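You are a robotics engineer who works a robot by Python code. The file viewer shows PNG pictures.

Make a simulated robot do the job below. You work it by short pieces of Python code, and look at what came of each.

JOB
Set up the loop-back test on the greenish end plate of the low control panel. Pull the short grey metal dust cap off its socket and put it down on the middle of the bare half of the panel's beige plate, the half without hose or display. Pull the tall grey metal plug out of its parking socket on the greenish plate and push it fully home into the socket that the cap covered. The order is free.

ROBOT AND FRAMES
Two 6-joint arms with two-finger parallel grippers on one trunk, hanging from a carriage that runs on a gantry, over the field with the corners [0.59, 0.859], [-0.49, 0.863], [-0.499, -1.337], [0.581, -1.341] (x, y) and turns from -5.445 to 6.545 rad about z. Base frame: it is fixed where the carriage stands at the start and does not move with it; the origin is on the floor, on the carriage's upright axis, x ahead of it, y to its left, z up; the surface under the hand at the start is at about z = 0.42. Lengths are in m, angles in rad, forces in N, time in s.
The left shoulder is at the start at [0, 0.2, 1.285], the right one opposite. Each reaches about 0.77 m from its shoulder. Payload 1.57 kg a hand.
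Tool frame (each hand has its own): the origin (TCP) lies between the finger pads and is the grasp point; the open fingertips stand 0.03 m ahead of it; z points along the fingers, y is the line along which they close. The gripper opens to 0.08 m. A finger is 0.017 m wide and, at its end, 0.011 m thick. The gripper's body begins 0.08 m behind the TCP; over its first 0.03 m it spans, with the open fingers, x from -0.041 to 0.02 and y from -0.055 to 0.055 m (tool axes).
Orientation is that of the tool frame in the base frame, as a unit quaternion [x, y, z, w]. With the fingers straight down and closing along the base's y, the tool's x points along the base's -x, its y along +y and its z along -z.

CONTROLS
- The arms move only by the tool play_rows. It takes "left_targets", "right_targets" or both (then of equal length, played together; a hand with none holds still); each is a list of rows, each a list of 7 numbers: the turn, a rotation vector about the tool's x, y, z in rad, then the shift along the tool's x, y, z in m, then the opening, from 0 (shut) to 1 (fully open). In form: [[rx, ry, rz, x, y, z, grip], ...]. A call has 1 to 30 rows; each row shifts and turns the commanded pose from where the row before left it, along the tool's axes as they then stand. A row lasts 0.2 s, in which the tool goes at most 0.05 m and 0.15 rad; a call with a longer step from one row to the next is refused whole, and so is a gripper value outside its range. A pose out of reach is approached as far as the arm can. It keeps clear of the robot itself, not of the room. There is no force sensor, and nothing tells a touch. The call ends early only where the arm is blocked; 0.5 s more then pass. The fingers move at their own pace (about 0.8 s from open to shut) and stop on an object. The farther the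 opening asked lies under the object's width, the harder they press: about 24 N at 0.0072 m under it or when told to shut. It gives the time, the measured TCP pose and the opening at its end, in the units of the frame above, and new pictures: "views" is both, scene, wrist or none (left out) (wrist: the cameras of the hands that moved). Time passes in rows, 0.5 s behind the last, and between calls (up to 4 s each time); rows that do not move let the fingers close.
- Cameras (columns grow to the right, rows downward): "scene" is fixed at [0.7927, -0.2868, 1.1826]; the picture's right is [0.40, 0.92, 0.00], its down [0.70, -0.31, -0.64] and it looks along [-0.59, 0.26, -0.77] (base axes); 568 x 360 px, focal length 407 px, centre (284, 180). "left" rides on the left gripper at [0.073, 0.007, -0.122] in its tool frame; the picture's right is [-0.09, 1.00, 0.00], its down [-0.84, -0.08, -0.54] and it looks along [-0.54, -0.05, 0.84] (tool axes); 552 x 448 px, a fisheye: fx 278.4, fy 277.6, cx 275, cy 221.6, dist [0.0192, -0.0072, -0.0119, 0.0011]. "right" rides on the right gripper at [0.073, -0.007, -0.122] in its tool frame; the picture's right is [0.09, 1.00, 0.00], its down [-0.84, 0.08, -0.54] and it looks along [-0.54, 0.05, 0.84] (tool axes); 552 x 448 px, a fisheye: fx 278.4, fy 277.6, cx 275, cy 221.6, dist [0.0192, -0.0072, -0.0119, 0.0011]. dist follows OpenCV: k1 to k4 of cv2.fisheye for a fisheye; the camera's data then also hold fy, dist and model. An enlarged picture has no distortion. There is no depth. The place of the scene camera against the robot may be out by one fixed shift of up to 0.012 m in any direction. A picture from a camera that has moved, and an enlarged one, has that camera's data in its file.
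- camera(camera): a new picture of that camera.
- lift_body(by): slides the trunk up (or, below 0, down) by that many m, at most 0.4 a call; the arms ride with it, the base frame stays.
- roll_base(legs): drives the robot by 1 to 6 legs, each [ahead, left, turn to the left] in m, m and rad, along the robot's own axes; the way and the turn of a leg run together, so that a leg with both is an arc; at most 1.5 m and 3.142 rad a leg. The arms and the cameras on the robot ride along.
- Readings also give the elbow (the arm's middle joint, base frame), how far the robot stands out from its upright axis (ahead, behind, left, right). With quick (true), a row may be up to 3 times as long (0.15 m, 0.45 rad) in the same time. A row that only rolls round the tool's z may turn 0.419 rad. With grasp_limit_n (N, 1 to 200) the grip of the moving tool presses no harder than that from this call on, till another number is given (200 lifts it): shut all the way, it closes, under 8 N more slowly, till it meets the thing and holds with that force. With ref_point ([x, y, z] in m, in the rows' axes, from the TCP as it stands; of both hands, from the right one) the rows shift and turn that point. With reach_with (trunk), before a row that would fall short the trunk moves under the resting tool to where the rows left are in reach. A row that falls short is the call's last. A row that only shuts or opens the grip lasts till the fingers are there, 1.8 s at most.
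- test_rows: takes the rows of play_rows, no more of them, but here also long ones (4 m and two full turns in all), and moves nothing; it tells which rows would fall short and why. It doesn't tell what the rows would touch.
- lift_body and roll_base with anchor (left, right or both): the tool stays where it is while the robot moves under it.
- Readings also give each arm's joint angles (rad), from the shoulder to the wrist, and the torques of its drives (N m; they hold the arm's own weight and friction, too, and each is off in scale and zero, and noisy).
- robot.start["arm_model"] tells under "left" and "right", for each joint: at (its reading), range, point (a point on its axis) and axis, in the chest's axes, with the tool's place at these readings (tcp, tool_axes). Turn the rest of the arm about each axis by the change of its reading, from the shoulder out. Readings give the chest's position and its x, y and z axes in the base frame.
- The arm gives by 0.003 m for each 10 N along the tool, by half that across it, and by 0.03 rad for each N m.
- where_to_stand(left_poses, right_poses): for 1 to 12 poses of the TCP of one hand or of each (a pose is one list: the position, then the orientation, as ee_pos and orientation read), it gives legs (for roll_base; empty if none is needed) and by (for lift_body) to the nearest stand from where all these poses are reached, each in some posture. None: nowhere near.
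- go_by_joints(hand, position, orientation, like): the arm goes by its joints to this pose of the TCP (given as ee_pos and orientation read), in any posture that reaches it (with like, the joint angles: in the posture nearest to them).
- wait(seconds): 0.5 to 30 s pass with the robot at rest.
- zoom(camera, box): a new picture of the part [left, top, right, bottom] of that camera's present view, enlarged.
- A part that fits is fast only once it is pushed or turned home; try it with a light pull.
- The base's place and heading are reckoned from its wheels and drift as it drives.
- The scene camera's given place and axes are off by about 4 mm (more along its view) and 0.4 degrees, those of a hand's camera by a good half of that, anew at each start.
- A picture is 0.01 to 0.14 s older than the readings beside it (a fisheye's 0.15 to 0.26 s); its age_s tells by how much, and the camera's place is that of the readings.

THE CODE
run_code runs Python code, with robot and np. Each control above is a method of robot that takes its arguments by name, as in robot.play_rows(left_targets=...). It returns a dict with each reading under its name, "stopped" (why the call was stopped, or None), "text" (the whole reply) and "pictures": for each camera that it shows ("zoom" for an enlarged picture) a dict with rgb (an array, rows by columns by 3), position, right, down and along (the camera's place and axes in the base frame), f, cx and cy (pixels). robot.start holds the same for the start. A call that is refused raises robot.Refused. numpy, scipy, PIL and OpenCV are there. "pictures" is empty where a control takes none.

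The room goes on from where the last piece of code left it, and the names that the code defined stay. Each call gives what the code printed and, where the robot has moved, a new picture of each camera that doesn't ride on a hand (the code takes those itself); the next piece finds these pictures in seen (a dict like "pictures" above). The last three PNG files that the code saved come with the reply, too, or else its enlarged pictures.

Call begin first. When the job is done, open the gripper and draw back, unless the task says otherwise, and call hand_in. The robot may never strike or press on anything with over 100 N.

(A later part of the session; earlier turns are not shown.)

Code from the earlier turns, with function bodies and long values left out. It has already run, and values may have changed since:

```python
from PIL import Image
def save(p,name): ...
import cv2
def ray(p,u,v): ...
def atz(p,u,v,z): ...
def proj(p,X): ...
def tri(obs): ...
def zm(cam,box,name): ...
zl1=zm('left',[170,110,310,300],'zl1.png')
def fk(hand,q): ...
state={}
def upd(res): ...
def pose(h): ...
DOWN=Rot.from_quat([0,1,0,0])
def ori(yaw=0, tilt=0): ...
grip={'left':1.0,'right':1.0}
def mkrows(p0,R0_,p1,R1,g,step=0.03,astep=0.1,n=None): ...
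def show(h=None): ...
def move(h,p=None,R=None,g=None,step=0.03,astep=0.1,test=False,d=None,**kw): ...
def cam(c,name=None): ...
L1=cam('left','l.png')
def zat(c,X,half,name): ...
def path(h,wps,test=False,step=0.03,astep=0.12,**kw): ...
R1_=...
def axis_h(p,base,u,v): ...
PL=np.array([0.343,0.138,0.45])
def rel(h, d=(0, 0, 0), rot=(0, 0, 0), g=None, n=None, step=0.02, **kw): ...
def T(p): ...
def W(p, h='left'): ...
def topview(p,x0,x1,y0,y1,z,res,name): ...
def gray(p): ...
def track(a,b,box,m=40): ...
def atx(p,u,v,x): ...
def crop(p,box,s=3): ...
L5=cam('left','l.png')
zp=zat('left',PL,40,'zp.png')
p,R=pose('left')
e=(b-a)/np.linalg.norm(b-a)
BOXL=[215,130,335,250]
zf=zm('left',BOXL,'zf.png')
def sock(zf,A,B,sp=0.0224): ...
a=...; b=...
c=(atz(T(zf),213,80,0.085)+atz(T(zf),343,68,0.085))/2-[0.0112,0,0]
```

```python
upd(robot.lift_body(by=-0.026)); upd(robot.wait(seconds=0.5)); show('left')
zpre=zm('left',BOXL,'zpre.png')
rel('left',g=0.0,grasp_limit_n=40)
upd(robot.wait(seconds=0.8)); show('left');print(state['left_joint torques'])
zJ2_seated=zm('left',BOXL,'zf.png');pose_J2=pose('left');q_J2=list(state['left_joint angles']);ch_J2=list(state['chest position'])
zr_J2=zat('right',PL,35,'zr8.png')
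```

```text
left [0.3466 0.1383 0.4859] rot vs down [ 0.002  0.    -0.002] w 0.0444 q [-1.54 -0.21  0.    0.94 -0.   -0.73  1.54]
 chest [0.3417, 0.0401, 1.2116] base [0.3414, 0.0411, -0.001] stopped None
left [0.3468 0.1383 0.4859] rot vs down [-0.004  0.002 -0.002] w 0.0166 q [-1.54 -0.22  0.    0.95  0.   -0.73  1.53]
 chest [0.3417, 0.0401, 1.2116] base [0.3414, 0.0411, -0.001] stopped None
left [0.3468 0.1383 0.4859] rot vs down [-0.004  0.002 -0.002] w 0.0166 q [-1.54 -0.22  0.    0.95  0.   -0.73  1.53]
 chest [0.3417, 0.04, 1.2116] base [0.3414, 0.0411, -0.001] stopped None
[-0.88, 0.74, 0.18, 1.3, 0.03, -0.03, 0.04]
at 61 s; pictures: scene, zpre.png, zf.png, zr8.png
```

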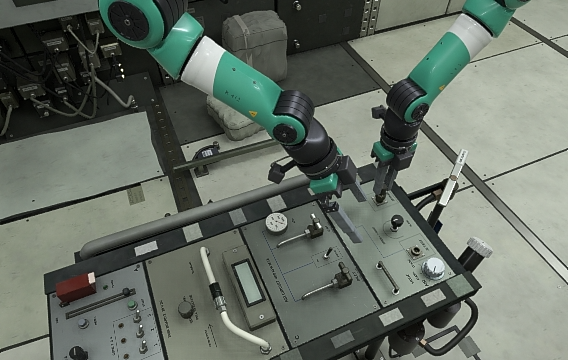

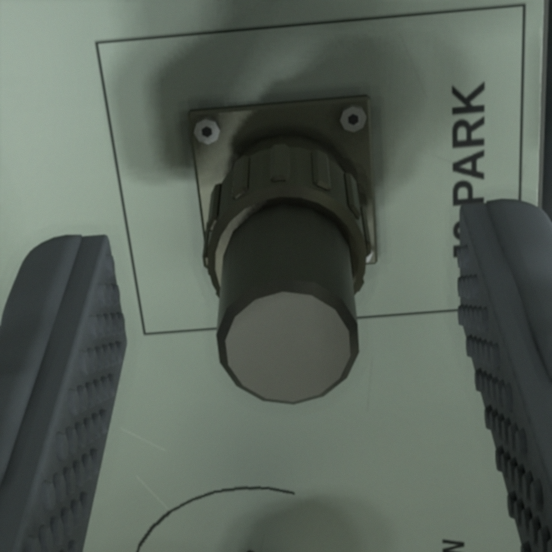

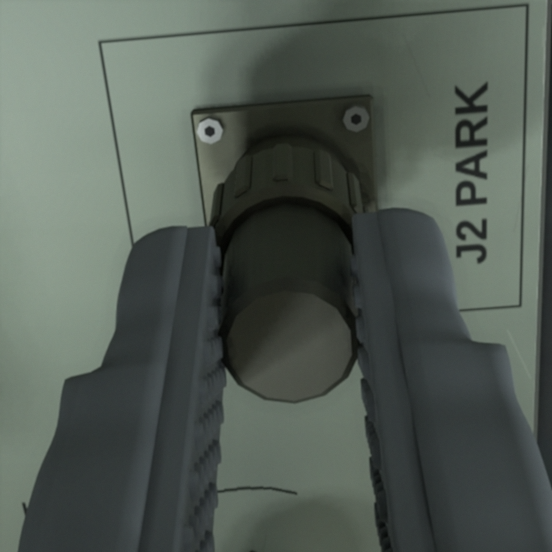

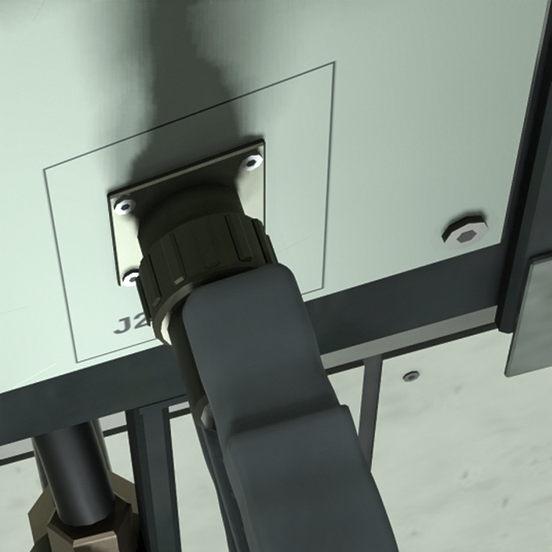

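```python
refs=[(0.0,zJ2_seated)];rrefs=[zr_J2]
u,v=proj(cam('right'),PL);boxR2=[int(round(u-35)),int(round(v-35)),int(round(u+35)),int(round(v+35))]
for i in range(4):
    rel('left',d=[0,0,0.006],n=3);upd(robot.wait(seconds=0.5))
    zq=zm('left',BOXL,'zf.png');refs.append((0.006*(i+1),zq));rrefs.append(zm('right',boxR2,'zr8.png'))
    print(state['left_joint torques'],'plug',track(zJ2_seated,zq,(230,280,350,410)),'screws',track(zJ2_seated,zq,(190,110,230,150),70),track(zJ2_seated,zq,(337,100,377,140),70))
Image.fromarray(np.hstack([crop(s_,(90,100,330,420),1) for s_ in rrefs])).save('cmp.png')
```

```text
left [0.3455 0.1387 0.4907] rot vs down [-0.004  0.002 -0.002] w 0.0166 q [-1.54 -0.24  0.    1.    0.   -0.76  1.54]
 chest [0.3417, 0.0401, 1.2117] base [0.3414, 0.0411, -0.001] stopped None
[-1.18, 1.07, 0.22, 1.67, 0.06, 0.1, 0.02] plug [-0.04 -0.03  1.  ] screws [-2.37 -8.48  0.95] [-6.6  -8.43  0.96]
left [0.3435 0.1387 0.4979] rot vs down [-0.004  0.002 -0.002] w 0.0166 q [-1.54 -0.26  0.    1.06  0.   -0.8   1.54]
 chest [0.3417, 0.0401, 1.2116] base [0.3414, 0.0411, -0.001] stopped None
[-1.08, 1.02, 0.23, 1.59, 0.08, 0.12, 0.06] plug [-0.   -0.03  1.  ] screws [  2.86 -20.69   0.94] [ -5.11 -20.54   0.96]
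left [0.3449 0.1373 0.5035] rot vs down [-0.004  0.002 -0.002] w 0.0166 q [-1.54 -0.28  0.    1.12  0.   -0.83  1.54]
 chest [0.3417, 0.0401, 1.2116] base [0.3414, 0.0411, -0.001] stopped None
[-1.13, 0.93, 0.32, 1.68, 0.05, 0.08, 0.03] plug [-0.04 -0.08  0.99] screws [  7.09 -32.74   0.9 ] [ -4.27 -32.33   0.89]
left [0.3453 0.1392 0.5107] rot vs down [-0.004  0.002 -0.002] w 0.0166 q [-1.54 -0.3   0.    1.17  0.   -0.86  1.54]
 chest [0.3417, 0.0401, 1.2116] base [0.3414, 0.0411, -0.001] stopped None
[-0.74, 0.63, 0.13, 1.87, 0.07, 0.1, 0.04] plug [ 0.02 -0.03  1.  ] screws [  4.37 -43.32   0.84] [-10.74 -43.     0.91]
at 67 s; pictures: scene, zf.png, zr8.png, cmp.png
```

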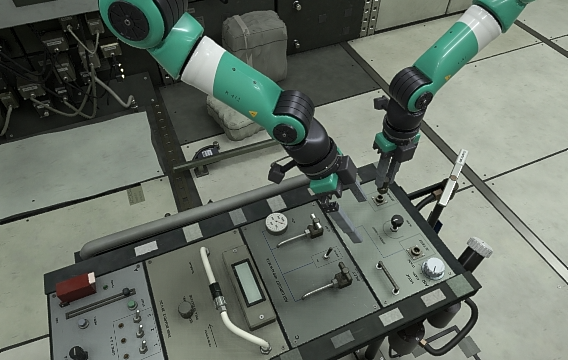

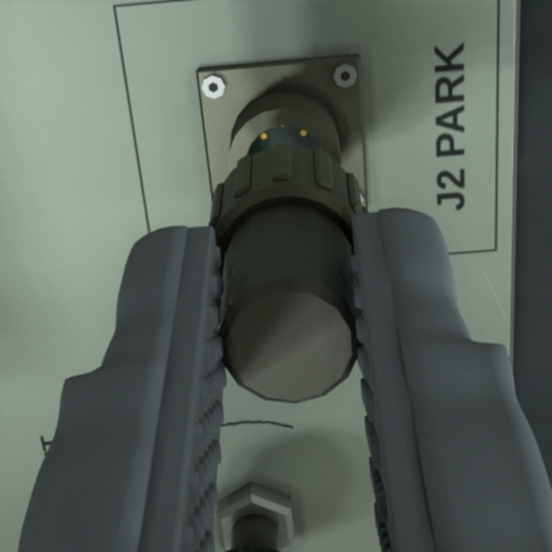

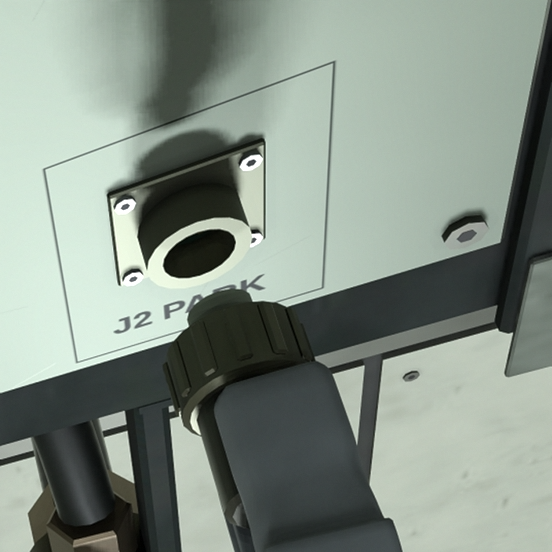

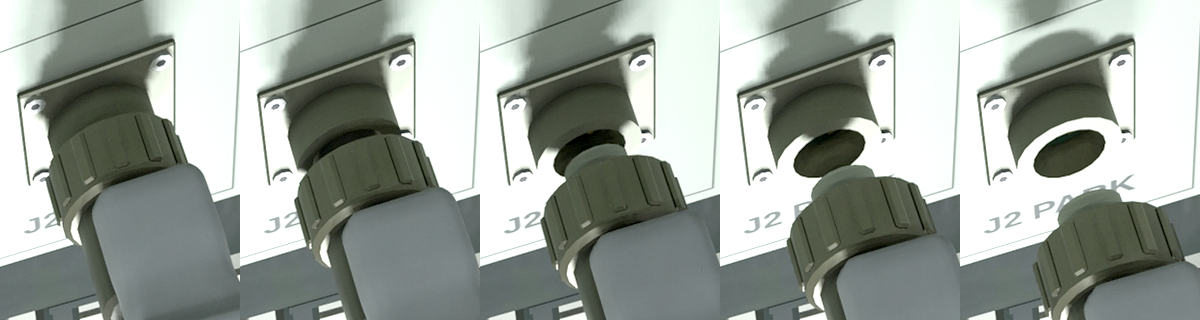

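```python
upd(robot.lift_body(by=0.035)); show('left')
rel('left',d=[0.149,-0.005,-0.003],step=0.015);upd(robot.wait(seconds=0.5))
zf=zm('left',BOXL,'zf.png')
zr9=zat('right',[0.4935,0.133,0.455],45,'zr9.png')
```

```text
left [0.3452 0.1386 0.5446] rot vs down [-0.004  0.002 -0.002] w 0.0166 q [-1.54 -0.3   0.    1.17  0.   -0.86  1.54]
 chest [0.3421, 0.0402, 1.2459] base [0.3414, 0.0411, -0.001] stopped None
left [0.4946 0.1337 0.5413] rot vs down [-0.004  0.002 -0.002] w 0.0166 q [-0.6  -0.02  0.    0.9   0.01 -0.87  0.6 ]
 chest [0.3421, 0.0402, 1.2459] base [0.3414, 0.0411, -0.001] stopped None
at 71 s; pictures: scene, zf.png, zr9.png
```

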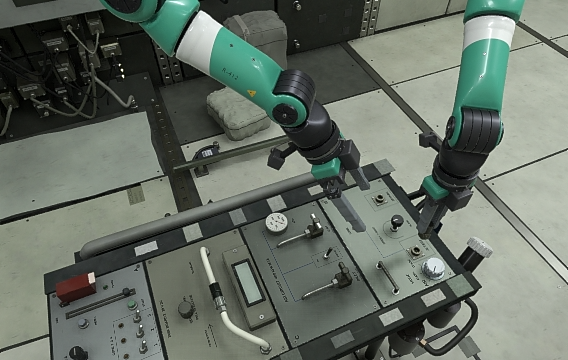

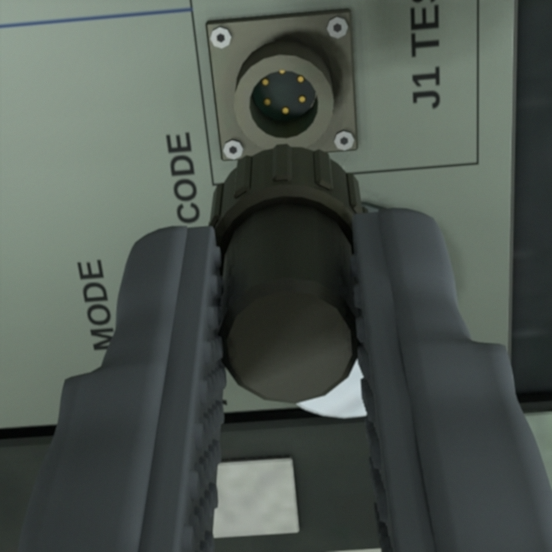

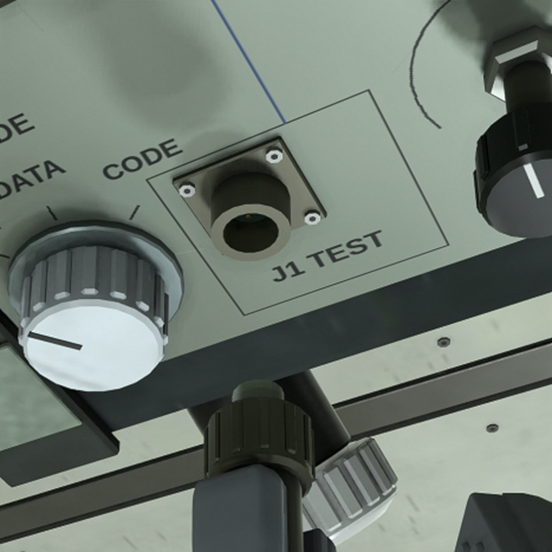

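```python
upd(robot.lift_body(by=-0.035)); upd(robot.wait(seconds=0.5)); show('left')
def hexc(p,u,v):
    G=cv2.GaussianBlur(gray(p),(0,0),0.8)
    # ring-minus-centre matched filter
    yy,xx=np.mgrid[-13:14,-13:14];rr=np.hypot(xx,yy)
    k=(rr<4.2)*-1.0/(rr<4.2).sum()+((rr>6)&(rr<9.5))*1.0/((rr>6)&(rr<9.5)).sum()
    F=cv2.filter2D(G,-1,cv2.GaussianBlur(k.astype(np.float32),(0,0),0.7))
    u,v=int(round(u)),int(round(v));S=F[v-12:v+13,u-12:u+13];j,i=np.unravel_index(S.argmax(),S.shape);i+=u-12;j+=v-12
    di=0.5*(F[j,i-1]-F[j,i+1])/(F[j,i-1]-2*F[j,i]+F[j,i+1]);dj=0.5*(F[j-1,i]-F[j+1,i])/(F[j-1,i]-2*F[j,i]+F[j+1,i])
    return np.array([i+di,j+dj])
Z0=0.0595
def screws(p,h):
    z_=Z0+h;out=[]
    for s in (-1,1):
        uv=hexc(p,*proj(T(p),[0.0112,s*0.0112,z_]));out.append((uv,atz(T(p),*uv,z_)))
    a,b=out[0][1],out[1][1]
    print('h %.4f'%h,'px',np.round(out[0][0],1),np.round(out[1][0],1),'mid mm',np.round((a+b)[:2]*500,2),'spacing mm %.2f'%(np.linalg.norm(a-b)*1000),'ang %.3f'%((b-a)[0]/(b-a)[1]))
    return (a+b)/2
for h,p_ in refs: screws(p_,h)
zf=zm('left',BOXL,'zf.png');m=screws(zf,0.021)
u,v=proj(cam('right'),[0.4935,0.133,0.445]);boxR1=[int(round(u-30)),int(round(v-30)),int(round(u+30)),int(round(v+30))]
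zr9=zm('right',boxR1,'zr9.png')
```

```text
left [0.4945 0.1336 0.5058] rot vs down [-0.004  0.002 -0.002] w 0.0166 q [-0.6  -0.02  0.    0.88  0.01 -0.86  0.6 ]
 chest [0.3415, 0.04, 1.2116] base [0.3414, 0.0411, -0.001] stopped None
h 0.0000 px [209.2 130.9] [355.6 118.8] mid mm [11.32  0.43] spacing mm 22.47 ang -0.007
h 0.0060 px [206.6 122.2] [349.  110.3] mid mm [10.71 -0.33] spacing mm 22.51 ang -0.006
h 0.0120 px [211.7 109.9] [350.4  98.2] mid mm [10.67  0.19] spacing mm 22.50 ang -0.006
h 0.0180 px [215.8  97.7] [350.9  86.2] mid mm [10.72  0.59] spacing mm 22.47 ang -0.005
h 0.0240 px [212.8  86.9] [344.8  75.7] mid mm [10.72 -0.17] spacing mm 22.51 ang -0.006
h 0.0210 px [209.8  97.3] [343.3  86. ] mid mm [ 9.93 -0.62] spacing mm 22.53 ang -0.006
at 73 s; pictures: scene, zf.png, zr9.png
```

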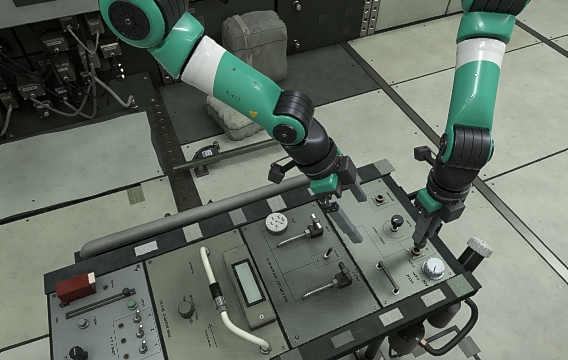

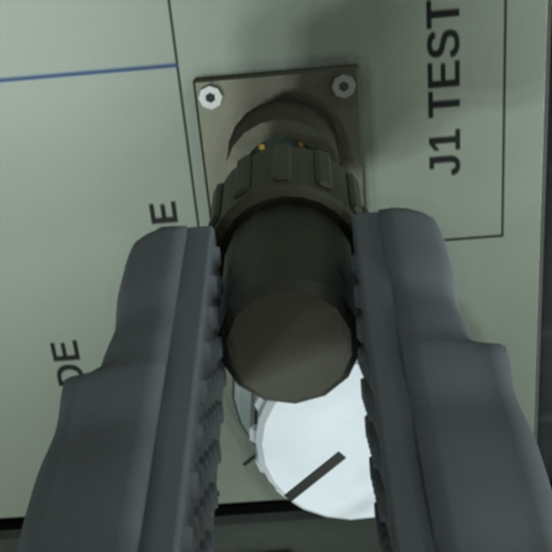

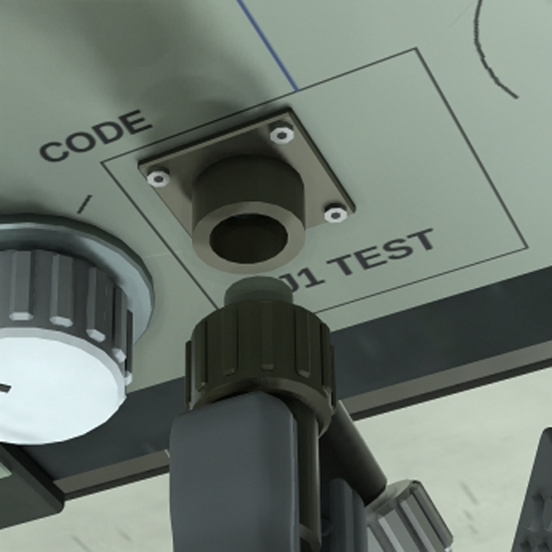

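```python
rel('left',d=[0.001,-0.0007,-0.008],n=4);upd(robot.wait(seconds=0.5))
zf=zm('left',BOXL,'zf.png');m=screws(zf,0.013);print(state['left_joint torques'])
zr9=zm('right',boxR1,'zr9.png')
```

```text
left [0.4961 0.1326 0.4982] rot vs down [-0.004  0.002 -0.002] w 0.0166 q [-0.6   0.02  0.    0.78  0.01 -0.8   0.59]
 chest [0.3415, 0.04, 1.2116] base [0.3414, 0.0411, -0.001] stopped None
h 0.0130 px [211.  101.2] [349.5  89.4] mid mm [11.79  0.16] spacing mm 22.49 ang -0.005
[-0.91, 3.8, 0.16, 1.95, 0.03, 0.07, 0.02]
at 75 s; pictures: scene, zf.png, zr9.png
```

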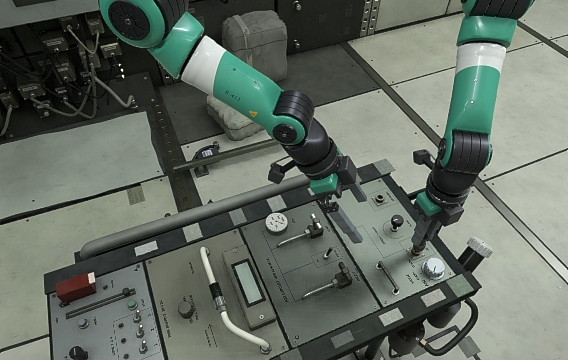

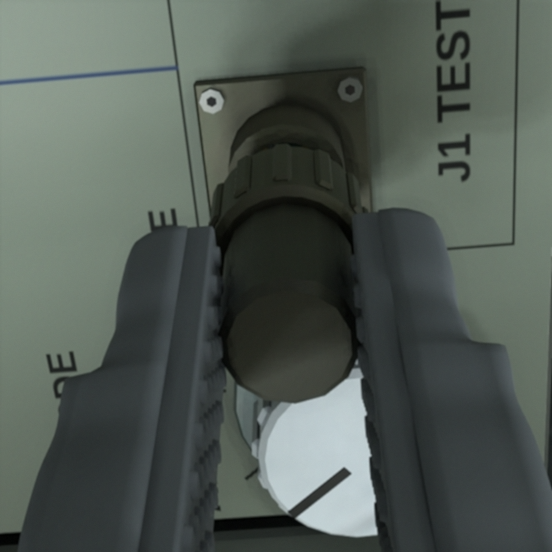

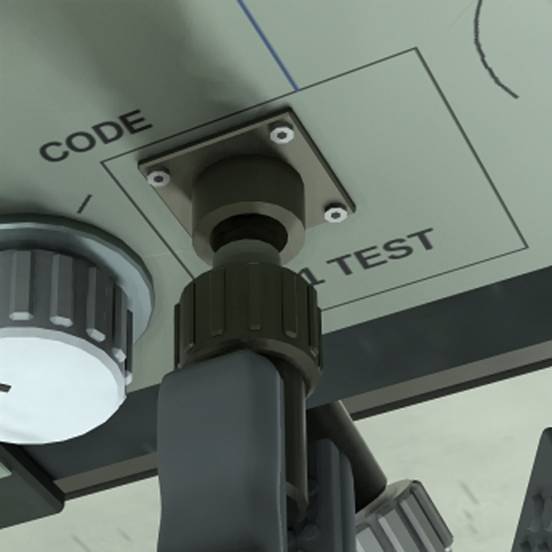

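```python
rel('left',d=[-0.0005,0,-0.002],n=2);upd(robot.wait(seconds=0.5))
zf=zm('left',BOXL,'zf.png');m=screws(zf,0.011);print(state['left_joint torques'])
ra=zm('right',boxR1,'zr9a.png')
ex,ey=m[0]-0.0110,m[1]-0.0001
if abs(ex)<0.0008 and abs(ey)<0.0008:
    rel('left',d=[-ex*0.5,ey*0.5,-0.005],n=5);upd(robot.wait(seconds=0.5))
    zf=zm('left',BOXL,'zf.png');m=screws(zf,0.006);print(state['left_joint torques'],track(zJ2_seated,zf,(230,280,350,410)))
    zr9=zm('right',boxR1,'zr9.png')
```

```text
left [0.4965 0.1331 0.4973] rot vs down [-0.004  0.002 -0.002] w 0.0166 q [-0.6   0.03  0.    0.75  0.01 -0.79  0.59]
 chest [0.3415, 0.04, 1.2116] base [0.3414, 0.0411, -0.001] stopped None
h 0.0110 px [210.5 105.2] [350.2  93.5] mid mm [11.77  0.17] spacing mm 22.49 ang -0.006
[-0.99, 3.77, 0.11, 1.78, 0.04, 0.08, 0.05]
left [0.4961 0.1335 0.4914] rot vs down [-0.004  0.002 -0.002] w 0.0166 q [-0.6   0.06  0.    0.68  0.01 -0.74  0.59]
 chest [0.3415, 0.04, 1.2116] base [0.3414, 0.0411, -0.001] stopped None
h 0.0060 px [207.1 122.5] [349.7 110.6] mid mm [10.66 -0.24] spacing mm 22.54 ang -0.006
[-1.12, 3.88, 0.39, 1.58, 0.02, 0.08, 0.03] [-1.98 -1.89  0.8 ]
at 78 s; pictures: scene, zr9a.png, zf.png, zr9.png
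```

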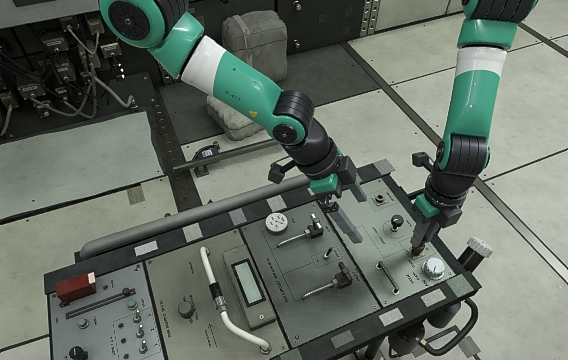

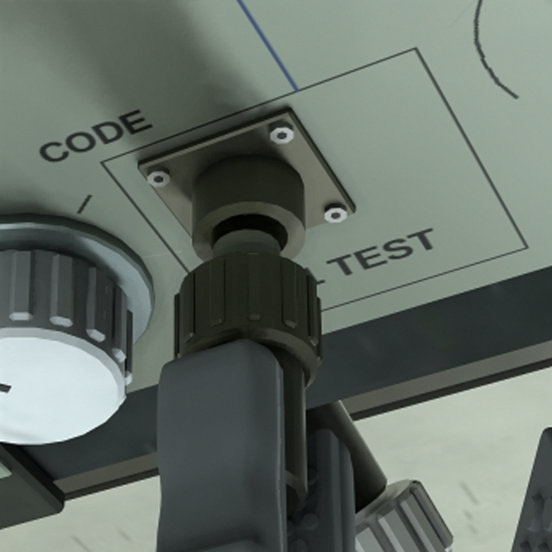

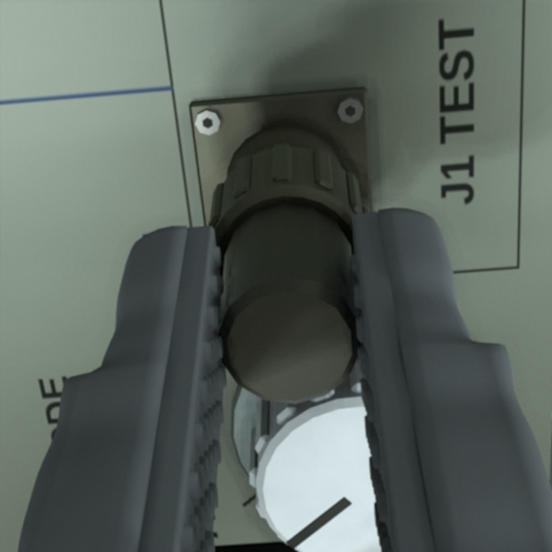

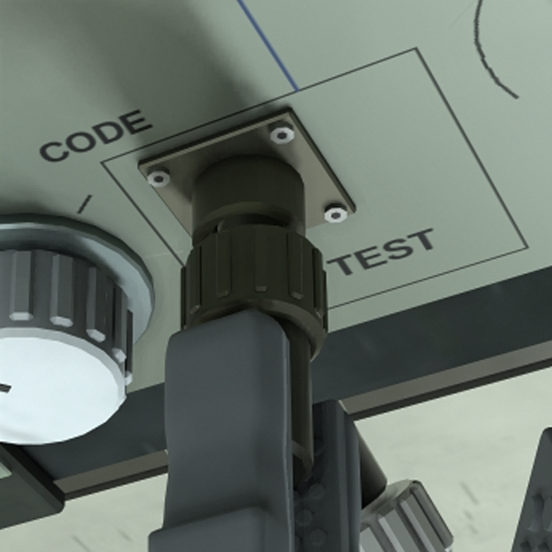

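```python
sq=[zr9]
for dz in (0.004,0.002,0.002,0.002):
    rel('left',d=[0,0.0001,-dz],n=3);upd(robot.wait(seconds=0.5))
    zf=zm('left',BOXL,'zf.png');m=screws(zf,0.0)
    sq.append(zm('right',boxR1,'zr9.png'))
    print(state['left_joint torques'],'plug in hand',track(zJ2_seated,zf,(230,150,340,215)),'ring in right',track(sq[0],sq[-1],(190,235,325,300),60))
Image.fromarray(np.hstack([crop(s_,(130,100,370,420),1) for s_ in sq])).save('cmp.png')
```

```text
left [0.4954 0.1327 0.4878] rot vs down [-0.004  0.002 -0.002] w 0.0166 q [-0.6   0.09  0.    0.6   0.01 -0.69  0.59]
 chest [0.3416, 0.0399, 1.2116] base [0.3414, 0.0411, -0.001] stopped None
h 0.0000 px [207.3 126. ] [352.8 113.8] mid mm [12.13  0.14] spacing mm 22.29 ang -0.005
[-1.0, 4.01, 0.2, 1.74, 0.06, 0.07, 0.02] plug in hand [-2.54 -0.47  0.9 ] ring in right [ -5.21 -18.3    0.88]
left [0.4958 0.1327 0.4855] rot vs down [-0.004  0.002 -0.002] w 0.0166 q [-0.6   0.11  0.    0.56  0.01 -0.67  0.59]
 chest [0.3415, 0.04, 1.2116] base [0.3414, 0.0411, -0.001] stopped None
h 0.0000 px [204.7 135.7] [351.1 123.5] mid mm [10.64 -0.32] spacing mm 22.53 ang -0.006
[-1.13, 4.91, 0.13, 1.24, 0.05, 0.15, 0.01] plug in hand [-1.03  0.16  0.95] ring in right [ -0.62 -28.18   0.94]
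left [0.4956 0.1313 0.4852] rot vs down [ 0.     0.004 -0.002] w 0.0166 q [-0.61  0.12  0.    0.54  0.01 -0.67  0.6 ]
 chest [0.3414, 0.0402, 1.2118] base [0.3414, 0.0411, -0.001] stopped None
h 0.0000 px [208.2 132.1] [354.8 119.8] mid mm [11.17  0.28] spacing mm 22.52 ang -0.006
[-0.79, 2.62, 0.17, 0.41, -0.14, 0.82, 0.04] plug in hand [-0.86  1.11  0.96] ring in right [ -6.84 -28.     0.9 ]
left [0.4954 0.1325 0.4829] rot vs down [0.    0.004 0.   ] w 0.0166 q [-0.61  0.13  0.    0.51  0.   -0.65  0.6 ]
 chest [0.3414, 0.0403, 1.2111] base [0.3414, 0.0411, -0.001] stopped None
h 0.0000 px [207.4 134.3] [355.3 122. ] mid mm [10.82  0.22] spacing mm 22.74 ang -0.006
[-0.88, 3.11, 0.16, 0.05, -0.05, 0.9, 0.01] plug in hand [-1.38  4.03  0.93] ring in right [ -7.33 -28.59   0.88]
at 84 s; pictures: scene, zf.png, zr9.png, cmp.png
```

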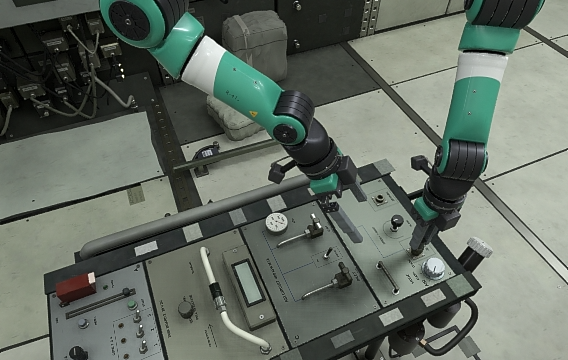

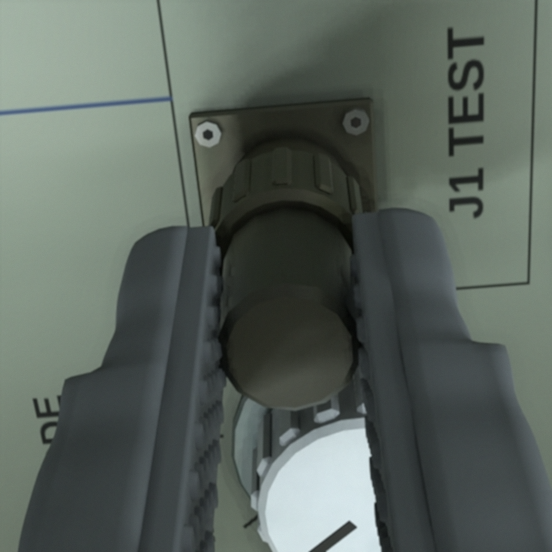

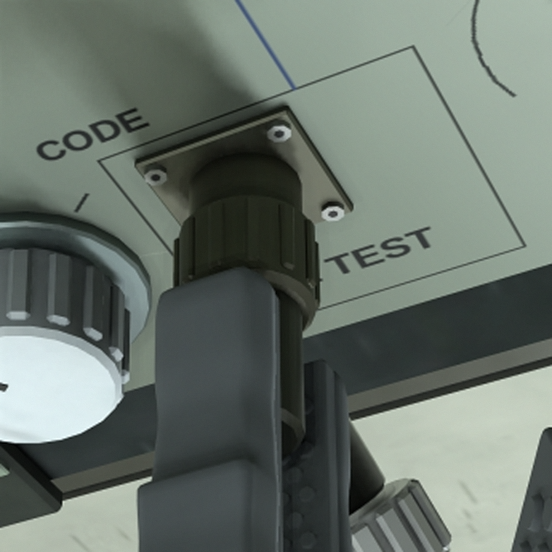

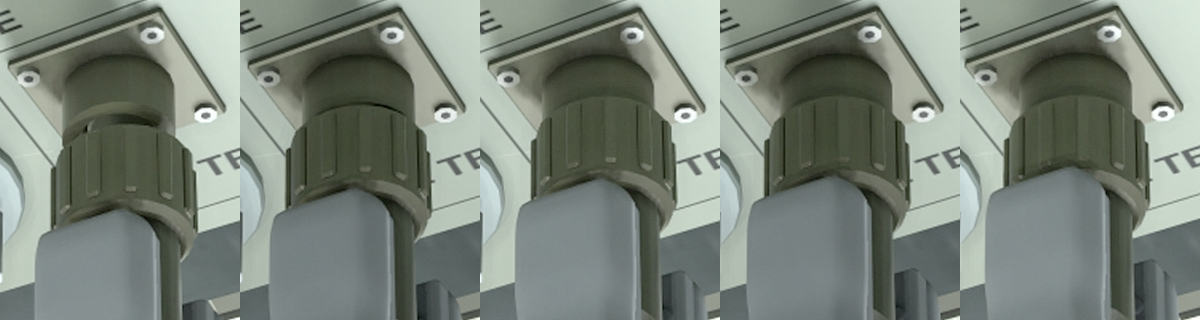

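```python
rel('left',d=[0,0,0.002],n=2);upd(robot.wait(seconds=0.5));print(state['left_joint torques'])
zf=zm('left',BOXL,'zf.png');m=screws(zf,0.0)
ra=zm('right',boxR1,'zr9.png');print(track(sq[-1],ra,(190,200,315,265)),track(sq[-1],ra,(262,115,298,150)))
zled=zat('left',[0.388,0.045,0.427],20,'zled.png')
zs9=zm('scene',[335,205,445,275],'zs9.png')
```

```text
left [0.4954 0.1325 0.4829] rot vs down [ 0.     0.004 -0.002] w 0.0166 q [-0.61  0.13  0.    0.52  0.   -0.65  0.6 ]
 chest [0.3427, 0.0398, 1.2118] base [0.3414, 0.0411, -0.001] stopped None
[-0.97, 4.34, -0.02, 0.62, 0.04, 0.31, 0.03]
h 0.0000 px [207.4 134.3] [355.3 122. ] mid mm [10.82  0.22] spacing mm 22.74 ang -0.006
[ 2.65 -0.23  0.98] [ 2.41 -0.53  0.97]
at 85 s; pictures: scene, zr9.png, zled.png, zs9.png
```

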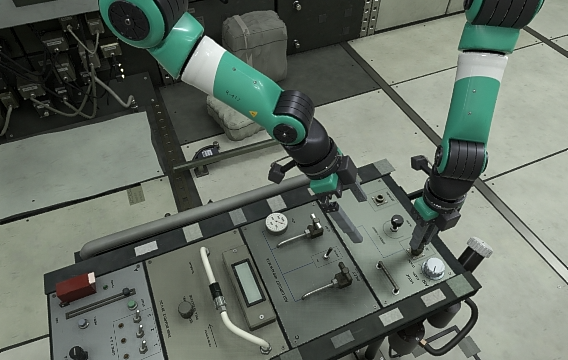

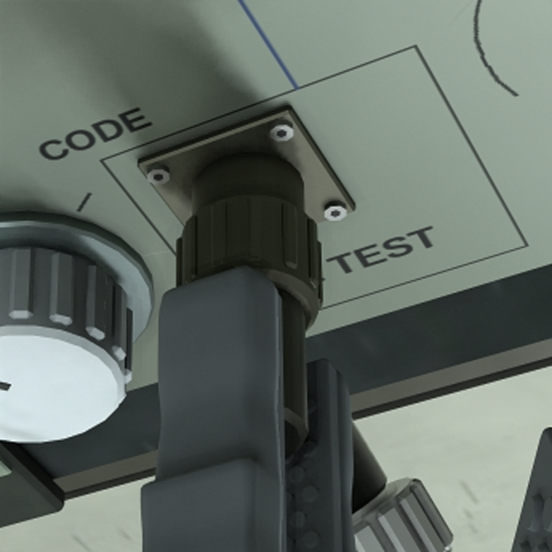

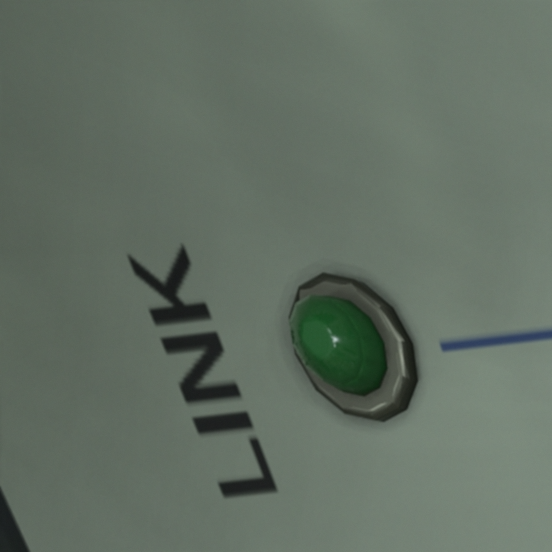

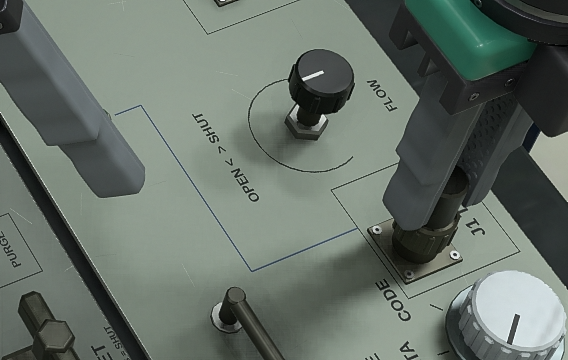

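```python
def col(p,u,v,r=2): return np.asarray(p['rgb'])[v-r:v+r+1,u-r:u+r+1].reshape(-1,3).mean(0).round()
print('now',col(zled,350,365,8),col(zled,450,220,8))
print('before zl1',col(zl1,78,239),col(zl1,100,200))
print('before L1',col(L1,170,100,1),col(L1,180,85,1))
L7=cam('left','l.png');R7=cam('right','r.png')
zled2=zat('right',[0.388,0.045,0.427],20,'zled2.png')
u,v=proj(R1_,[0.388,0.046,0.427]);u2,v2=proj(R7,[0.388,0.046,0.427]);print(u,v,u2,v2)
A=np.asarray(R1_['rgb'])[int(v)-15:int(v)+15,int(u)-15:int(u)+15];B=np.asarray(R7['rgb'])[int(v2)-15:int(v2)+15,int(u2)-15:int(u2)+15]
if A.shape==B.shape: Image.fromarray(cv2.resize(np.hstack([A,B]).astype(np.uint8),None,fx=10,fy=10,interpolation=cv2.INTER_CUBIC)).save('cmp.png')
```

```text
now [29. 68. 35.] [108. 120. 108.]
before zl1 [41. 78. 48.] [134. 148. 135.]
before L1 [44. 78. 49.] [149. 165. 151.]
326.90051982588744 46.40656376197225 369.53921700495584 73.12017319202747
at 85 s; pictures: r.png, zled2.png, cmp.png
```

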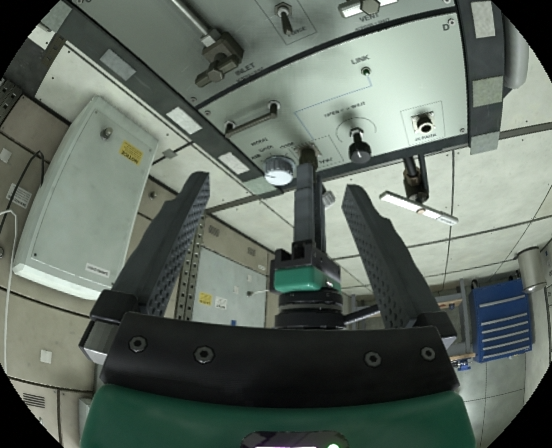

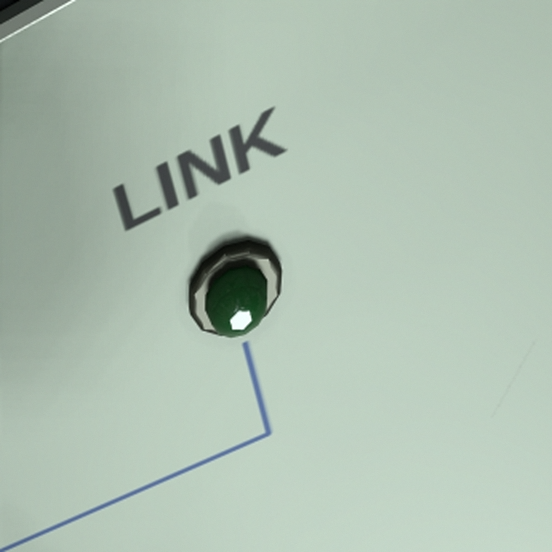

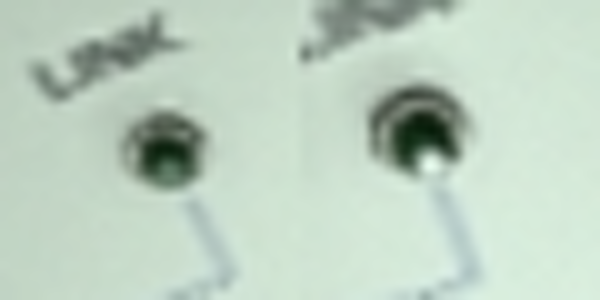

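```python
def depth(r_):
    a=track(sq[2],r_,(195,205,310,262),45);b=track(sq[2],r_,(265,117,300,152),45);c=track(sq[2],r_,(141,161,176,196),45)
    return np.round(a[:2]-(b[:2]+c[:2])/2,2),a[2]
print([depth(s_) for s_ in sq[1:]],depth(ra))
sq2=[]
for dz in (0.002,0.002,0.002,0.002):
    rel('left',d=[0,0,-dz],n=3);upd(robot.wait(seconds=0.5))
    zf=zm('left',BOXL,'zf.png');m=screws(zf,-0.002)
    sq2.append(zm('right',boxR1,'zr9.png'))
    print(state['left_joint torques'],'plug in hand',track(zJ2_seated,zf,(230,150,340,215)),'ring vs flange px',depth(sq2[-1]))
    if abs(state['left_joint torques'][1]-4.5)>5: break
Image.fromarray(np.hstack([crop(s_,(130,100,370,420),1) for s_ in sq2])).save('cmp.png')
```

```text
[(array([-3.9,  9.3]), np.float64(0.67)), (array([ 0.04, -0.05]), np.float64(1.0)), (array([-3.5 ,  0.77]), np.float64(0.76)), (array([-3.04,  0.56]), np.float64(0.73))] (array([-3.44,  0.45]), np.float64(0.74))
left [0.496  0.1328 0.4831] rot vs down [ 0.     0.004 -0.002] w 0.0167 q [-0.61  0.15  0.    0.48  0.01 -0.63  0.6 ]
 chest [0.3426, 0.0399, 1.2123] base [0.3414, 0.0411, -0.001] stopped None
h -0.0020 px [207.  135.6] [355.6 123.1] mid mm [11.32  0.25] spacing mm 22.61 ang -0.005
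[-0.77, 2.62, 0.22, 0.09, -0.06, 0.82, 0.01] plug in hand [-1.85  5.71  0.9 ] ring vs flange px (array([-2.95,  0.53]), np.float64(0.7))
left [0.4972 0.1324 0.4811] rot vs down [ 0.002  0.004 -0.002] w 0.0168 q [-0.61  0.18  0.    0.41  0.01 -0.59  0.6 ]
 chest [0.3426, 0.04, 1.2122] base [0.3414, 0.0411, -0.001] stopped None
h -0.0020 px [206.1 138. ] [355.9 125.5] mid mm [10.96  0.18] spacing mm 22.82 ang -0.005
[-0.85, 2.97, 0.15, 0.4, -0.05, 0.87, 0.01] plug in hand [-2.96  8.99  0.81] ring vs flange px (array([-3.44, -0.35]), np.float64(0.61))
left [0.4963 0.1319 0.4799] rot vs down [ 0.     0.004 -0.002] w 0.0168 q [-0.61  0.2   0.    0.35  0.01 -0.56  0.6 ]
 chest [0.3427, 0.04, 1.2118] base [0.3414, 0.0411, -0.001] stopped None
h -0.0020 px [205.3 139.9] [356.6 127.3] mid mm [10.67  0.14] spacing mm 23.06 ang -0.005
[-0.84, 2.68, 0.08, -0.1, -0.06, 0.75, 0.06] plug in hand [-4.07 12.3   0.71] ring vs flange px (array([ -3.76, -30.48]), np.float64(0.53))
left [0.4963 0.1319 0.4794] rot vs down [-0.002  0.004 -0.002] w 0.0168 q [-0.61  0.25  0.    0.25  0.01 -0.5   0.6 ]
 chest [0.3427, 0.04, 1.2121] base [0.3414, 0.0411, -0.001] stopped None
h -0.0020 px [205.1 140.4] [356.8 127.8] mid mm [10.58  0.14] spacing mm 23.13 ang -0.006
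[-1.04, 3.38, 0.13, 0.02, 0.0, 0.6, 0.04] plug in hand [ 0.69 14.22  0.68] ring vs flange px (array([ -4.1 , -31.78]), np.float64(0.54))
at 91 s; pictures: scene, zf.png, zr9.png, cmp.png
```

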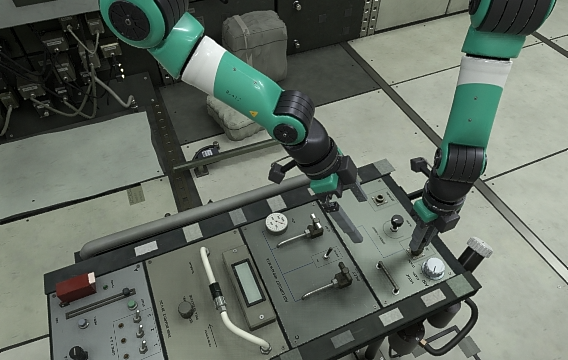

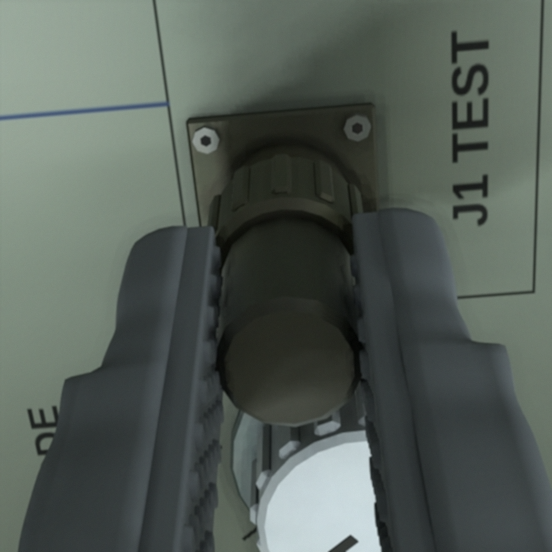

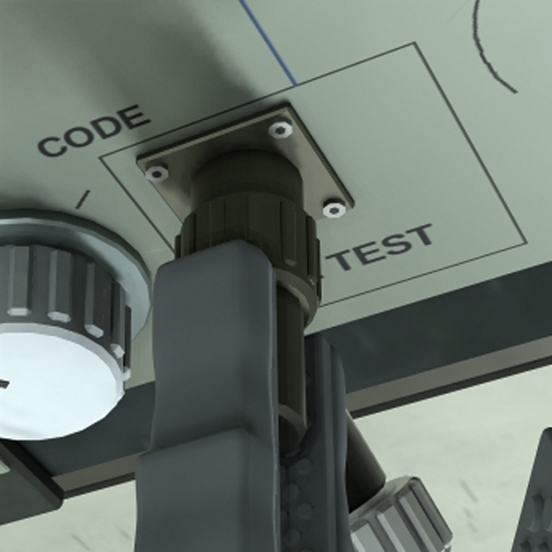

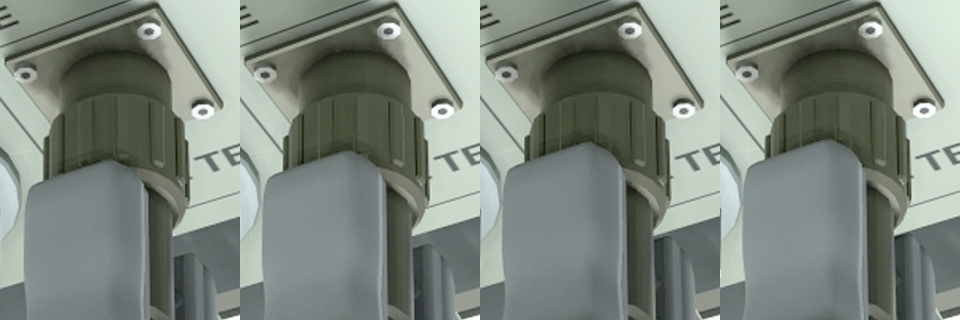

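```python
rel('left',d=[0,0,0.003],n=3)
rel('left',g=0.3);rel('left',g=0.55)
rel('left',d=[-0.0003,0,0.0065],n=4);upd(robot.wait(seconds=0.7))
zpost=zm('left',BOXL,'zf.png');screws(zpre,0);screws(zpost,0)
zr10=zm('right',boxR1,'zr9.png')
Image.fromarray(np.hstack([crop(s_,(170,80,400,420),2) for s_ in (zpre,zpost)])).save('cmp.png')
```

```text
left [0.4948 0.1331 0.4814] rot vs down [-0.004  0.002 -0.002] w 0.0168 q [-0.61  0.15  0.    0.47  0.   -0.61  0.6 ]
 chest [0.3429, 0.0396, 1.2118] base [0.3414, 0.0411, -0.001] stopped None
left [0.4949 0.1321 0.4817] rot vs down [ 0.     0.006 -0.002] w 0.0236 q [-0.6   0.16  0.    0.45  0.01 -0.61  0.59]
 chest [0.3427, 0.0397, 1.2119] base [0.3414, 0.0411, -0.001] stopped None
left [0.4951 0.132  0.4817] rot vs down [ 0.     0.008 -0.002] w 0.0433 q [-0.6   0.16  0.    0.45  0.01 -0.61  0.59]
 chest [0.3427, 0.0397, 1.2118] base [0.3414, 0.0411, -0.001] stopped None
left [0.4942 0.1343 0.4867] rot vs down [ 0.     0.008 -0.002] w 0.0433 q [-0.6   0.09  0.    0.6   0.01 -0.7   0.6 ]
 chest [0.3427, 0.0397, 1.2118] base [0.3414, 0.0411, -0.001] stopped None
h 0.0000 px [206.6 131.5] [352.7 119. ] mid mm [11.3 -0. ] spacing mm 22.44 ang -0.003
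h 0.0000 px [203.1 139.3] [348.  127.2] mid mm [10.1  -0.74] spacing mm 22.35 ang -0.005
at 95 s; pictures: scene, zf.png, zr9.png, cmp.png
```

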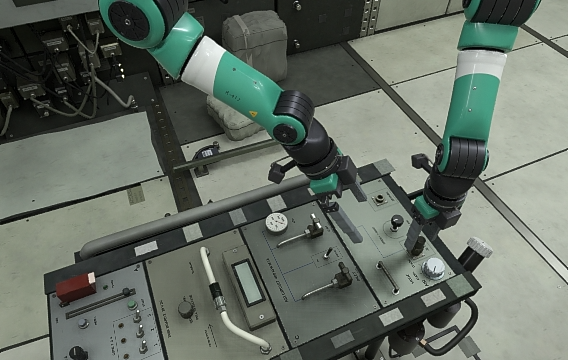

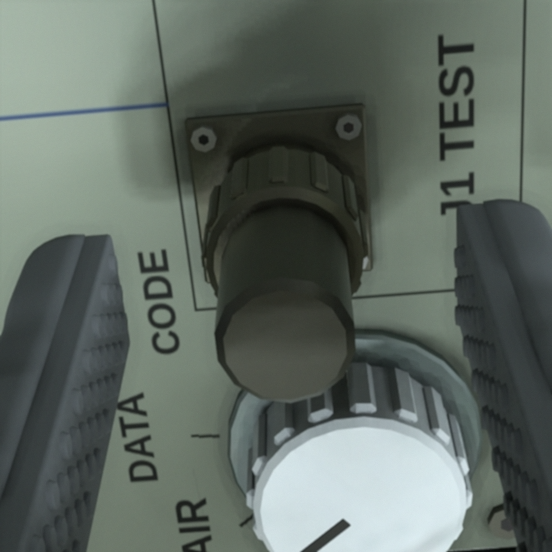

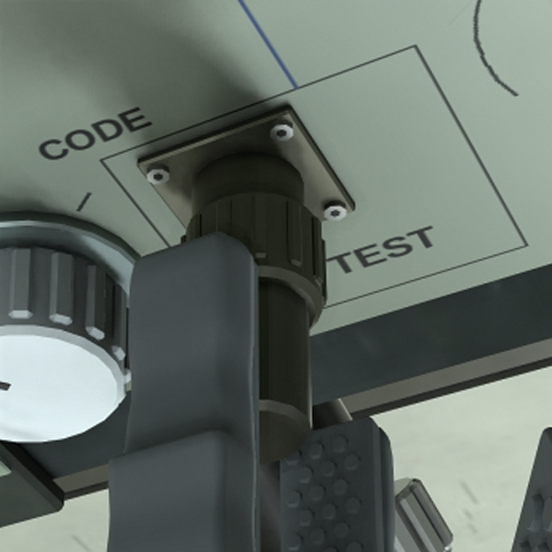

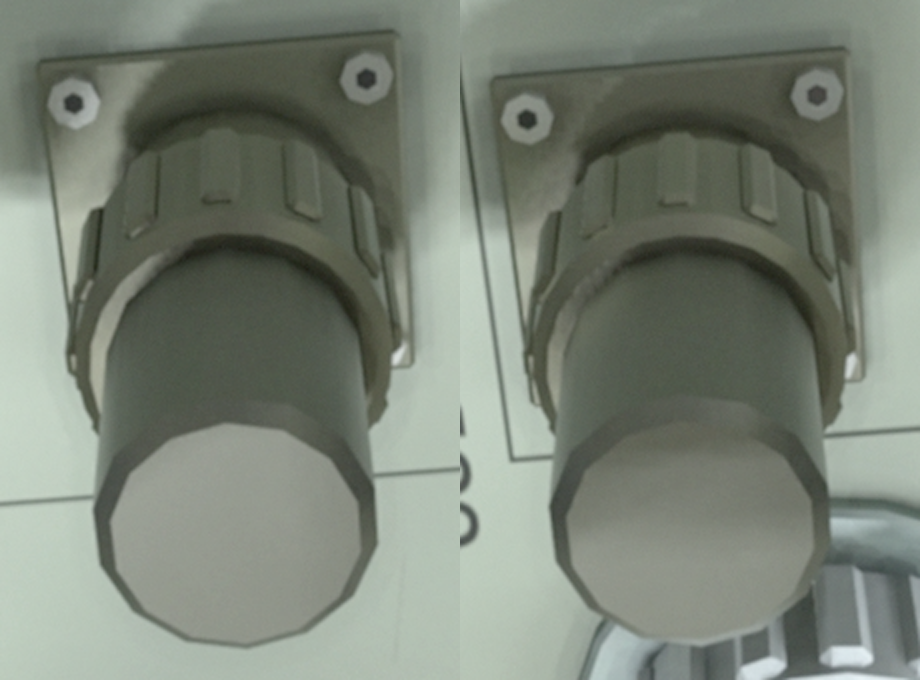

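```python
def depth2(r_,ref=None):
    ref=zr10 if ref is None else ref
    a=track(ref,r_,(200,186,325,228),45);b=track(ref,r_,(265,115,300,150),45);c=track(ref,r_,(141,159,176,194),45)
    return np.round(a[:2]-(b[:2]+c[:2])/2,2),a[2]
print([depth2(s_) for s_ in [sq[2],sq[3],sq[4]]+sq2])
rel('left',d=[0,-0.0003,0],g=0.3,n=1)
rel('left',g=0.0,grasp_limit_n=3);upd(robot.wait(seconds=1.5));show('left')
t0=zm('right',boxR1,'t0.png');f0=zm('left',BOXL,'f0.png');print('gripped',depth2(t0),state['left_joint torques'])
tt=[zr10,t0]
for i in range(2):
    rel('left',d=[0,0,0.002],n=3);upd(robot.wait(seconds=0.5))
    tt.append(zm('right',boxR1,'t1.png'));f1=zm('left',BOXL,'f1.png');print('pulled',depth2(tt[-1]),state['left_joint torques'],track(f0,f1,(230,280,350,410)));screws(f1,0.002*(i+1))
Image.fromarray(np.hstack([crop(s_,(130,100,370,420),1) for s_ in tt])).save('cmp.png')
```

```text
[(array([-0.2 ,  0.81]), np.float64(0.97)), (array([-3.66,  2.17]), np.float64(0.93)), (array([-3.43,  2.34]), np.float64(0.93)), (array([-3.3 ,  2.56]), np.float64(0.93)), (array([-3.62,  2.12]), np.float64(0.93)), (array([-3.74,  2.03]), np.float64(0.92)), (array([-3.16,  2.94]), np.float64(0.93))]
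left [0.4941 0.1343 0.4866] rot vs down [ 0.     0.008 -0.002] w 0.0239 q [-0.6   0.09  0.    0.6   0.01 -0.7   0.6 ]
 chest [0.3427, 0.0397, 1.2118] base [0.3414, 0.0411, -0.001] stopped None
left [0.4941 0.1343 0.4866] rot vs down [ 0.     0.006 -0.002] w 0.0177 q [-0.6   0.09  0.    0.6   0.01 -0.7   0.6 ]
 chest [0.3427, 0.0397, 1.2118] base [0.3414, 0.0411, -0.001] stopped None
left [0.4941 0.1343 0.4866] rot vs down [ 0.     0.006 -0.002] w 0.0177 q [-0.6   0.09  0.    0.6   0.01 -0.7   0.6 ]
 chest [0.3427, 0.0397, 1.2118] base [0.3414, 0.0411, -0.001] stopped None
gripped (array([0.45, 0.66]), np.float64(0.96)) [-1.05, 4.27, -0.02, 1.32, 0.04, 0.09, 0.01]
left [0.4937 0.1318 0.4895] rot vs down [ 0.     0.006 -0.002] w 0.0177 q [-0.61  0.08  0.    0.65  0.01 -0.73  0.6 ]
 chest [0.3427, 0.0397, 1.2118] base [0.3414, 0.0411, -0.001] stopped None
pulled (array([0.2 , 9.05]), np.float64(0.92)) [-1.15, 4.29, 0.3, 1.31, 0.04, 0.1, 0.06] [ 1.   -0.8   0.92]
h 0.0020 px [208.8 135.9] [352.  123.8] mid mm [ 9.87 -0.01] spacing mm 22.29 ang -0.005
left [0.4934 0.1334 0.4903] rot vs down [ 0.     0.008 -0.002] w 0.0177 q [-0.61  0.06  0.    0.68  0.01 -0.75  0.6 ]
 chest [0.3427, 0.0397, 1.2118] base [0.3414, 0.0411, -0.001] stopped None
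pulled (array([ 1.08, 19.98]), np.float64(0.92)) [-1.12, 4.32, 0.05, 1.52, 0.04, 0.1, 0.05] [-0.52 -2.3   0.85]
h 0.0040 px [209.5 131.8] [351.6 119.9] mid mm [9.82 0.02] spacing mm 22.31 ang -0.005
at 102 s; pictures: scene, t1.png, f1.png, cmp.png
```

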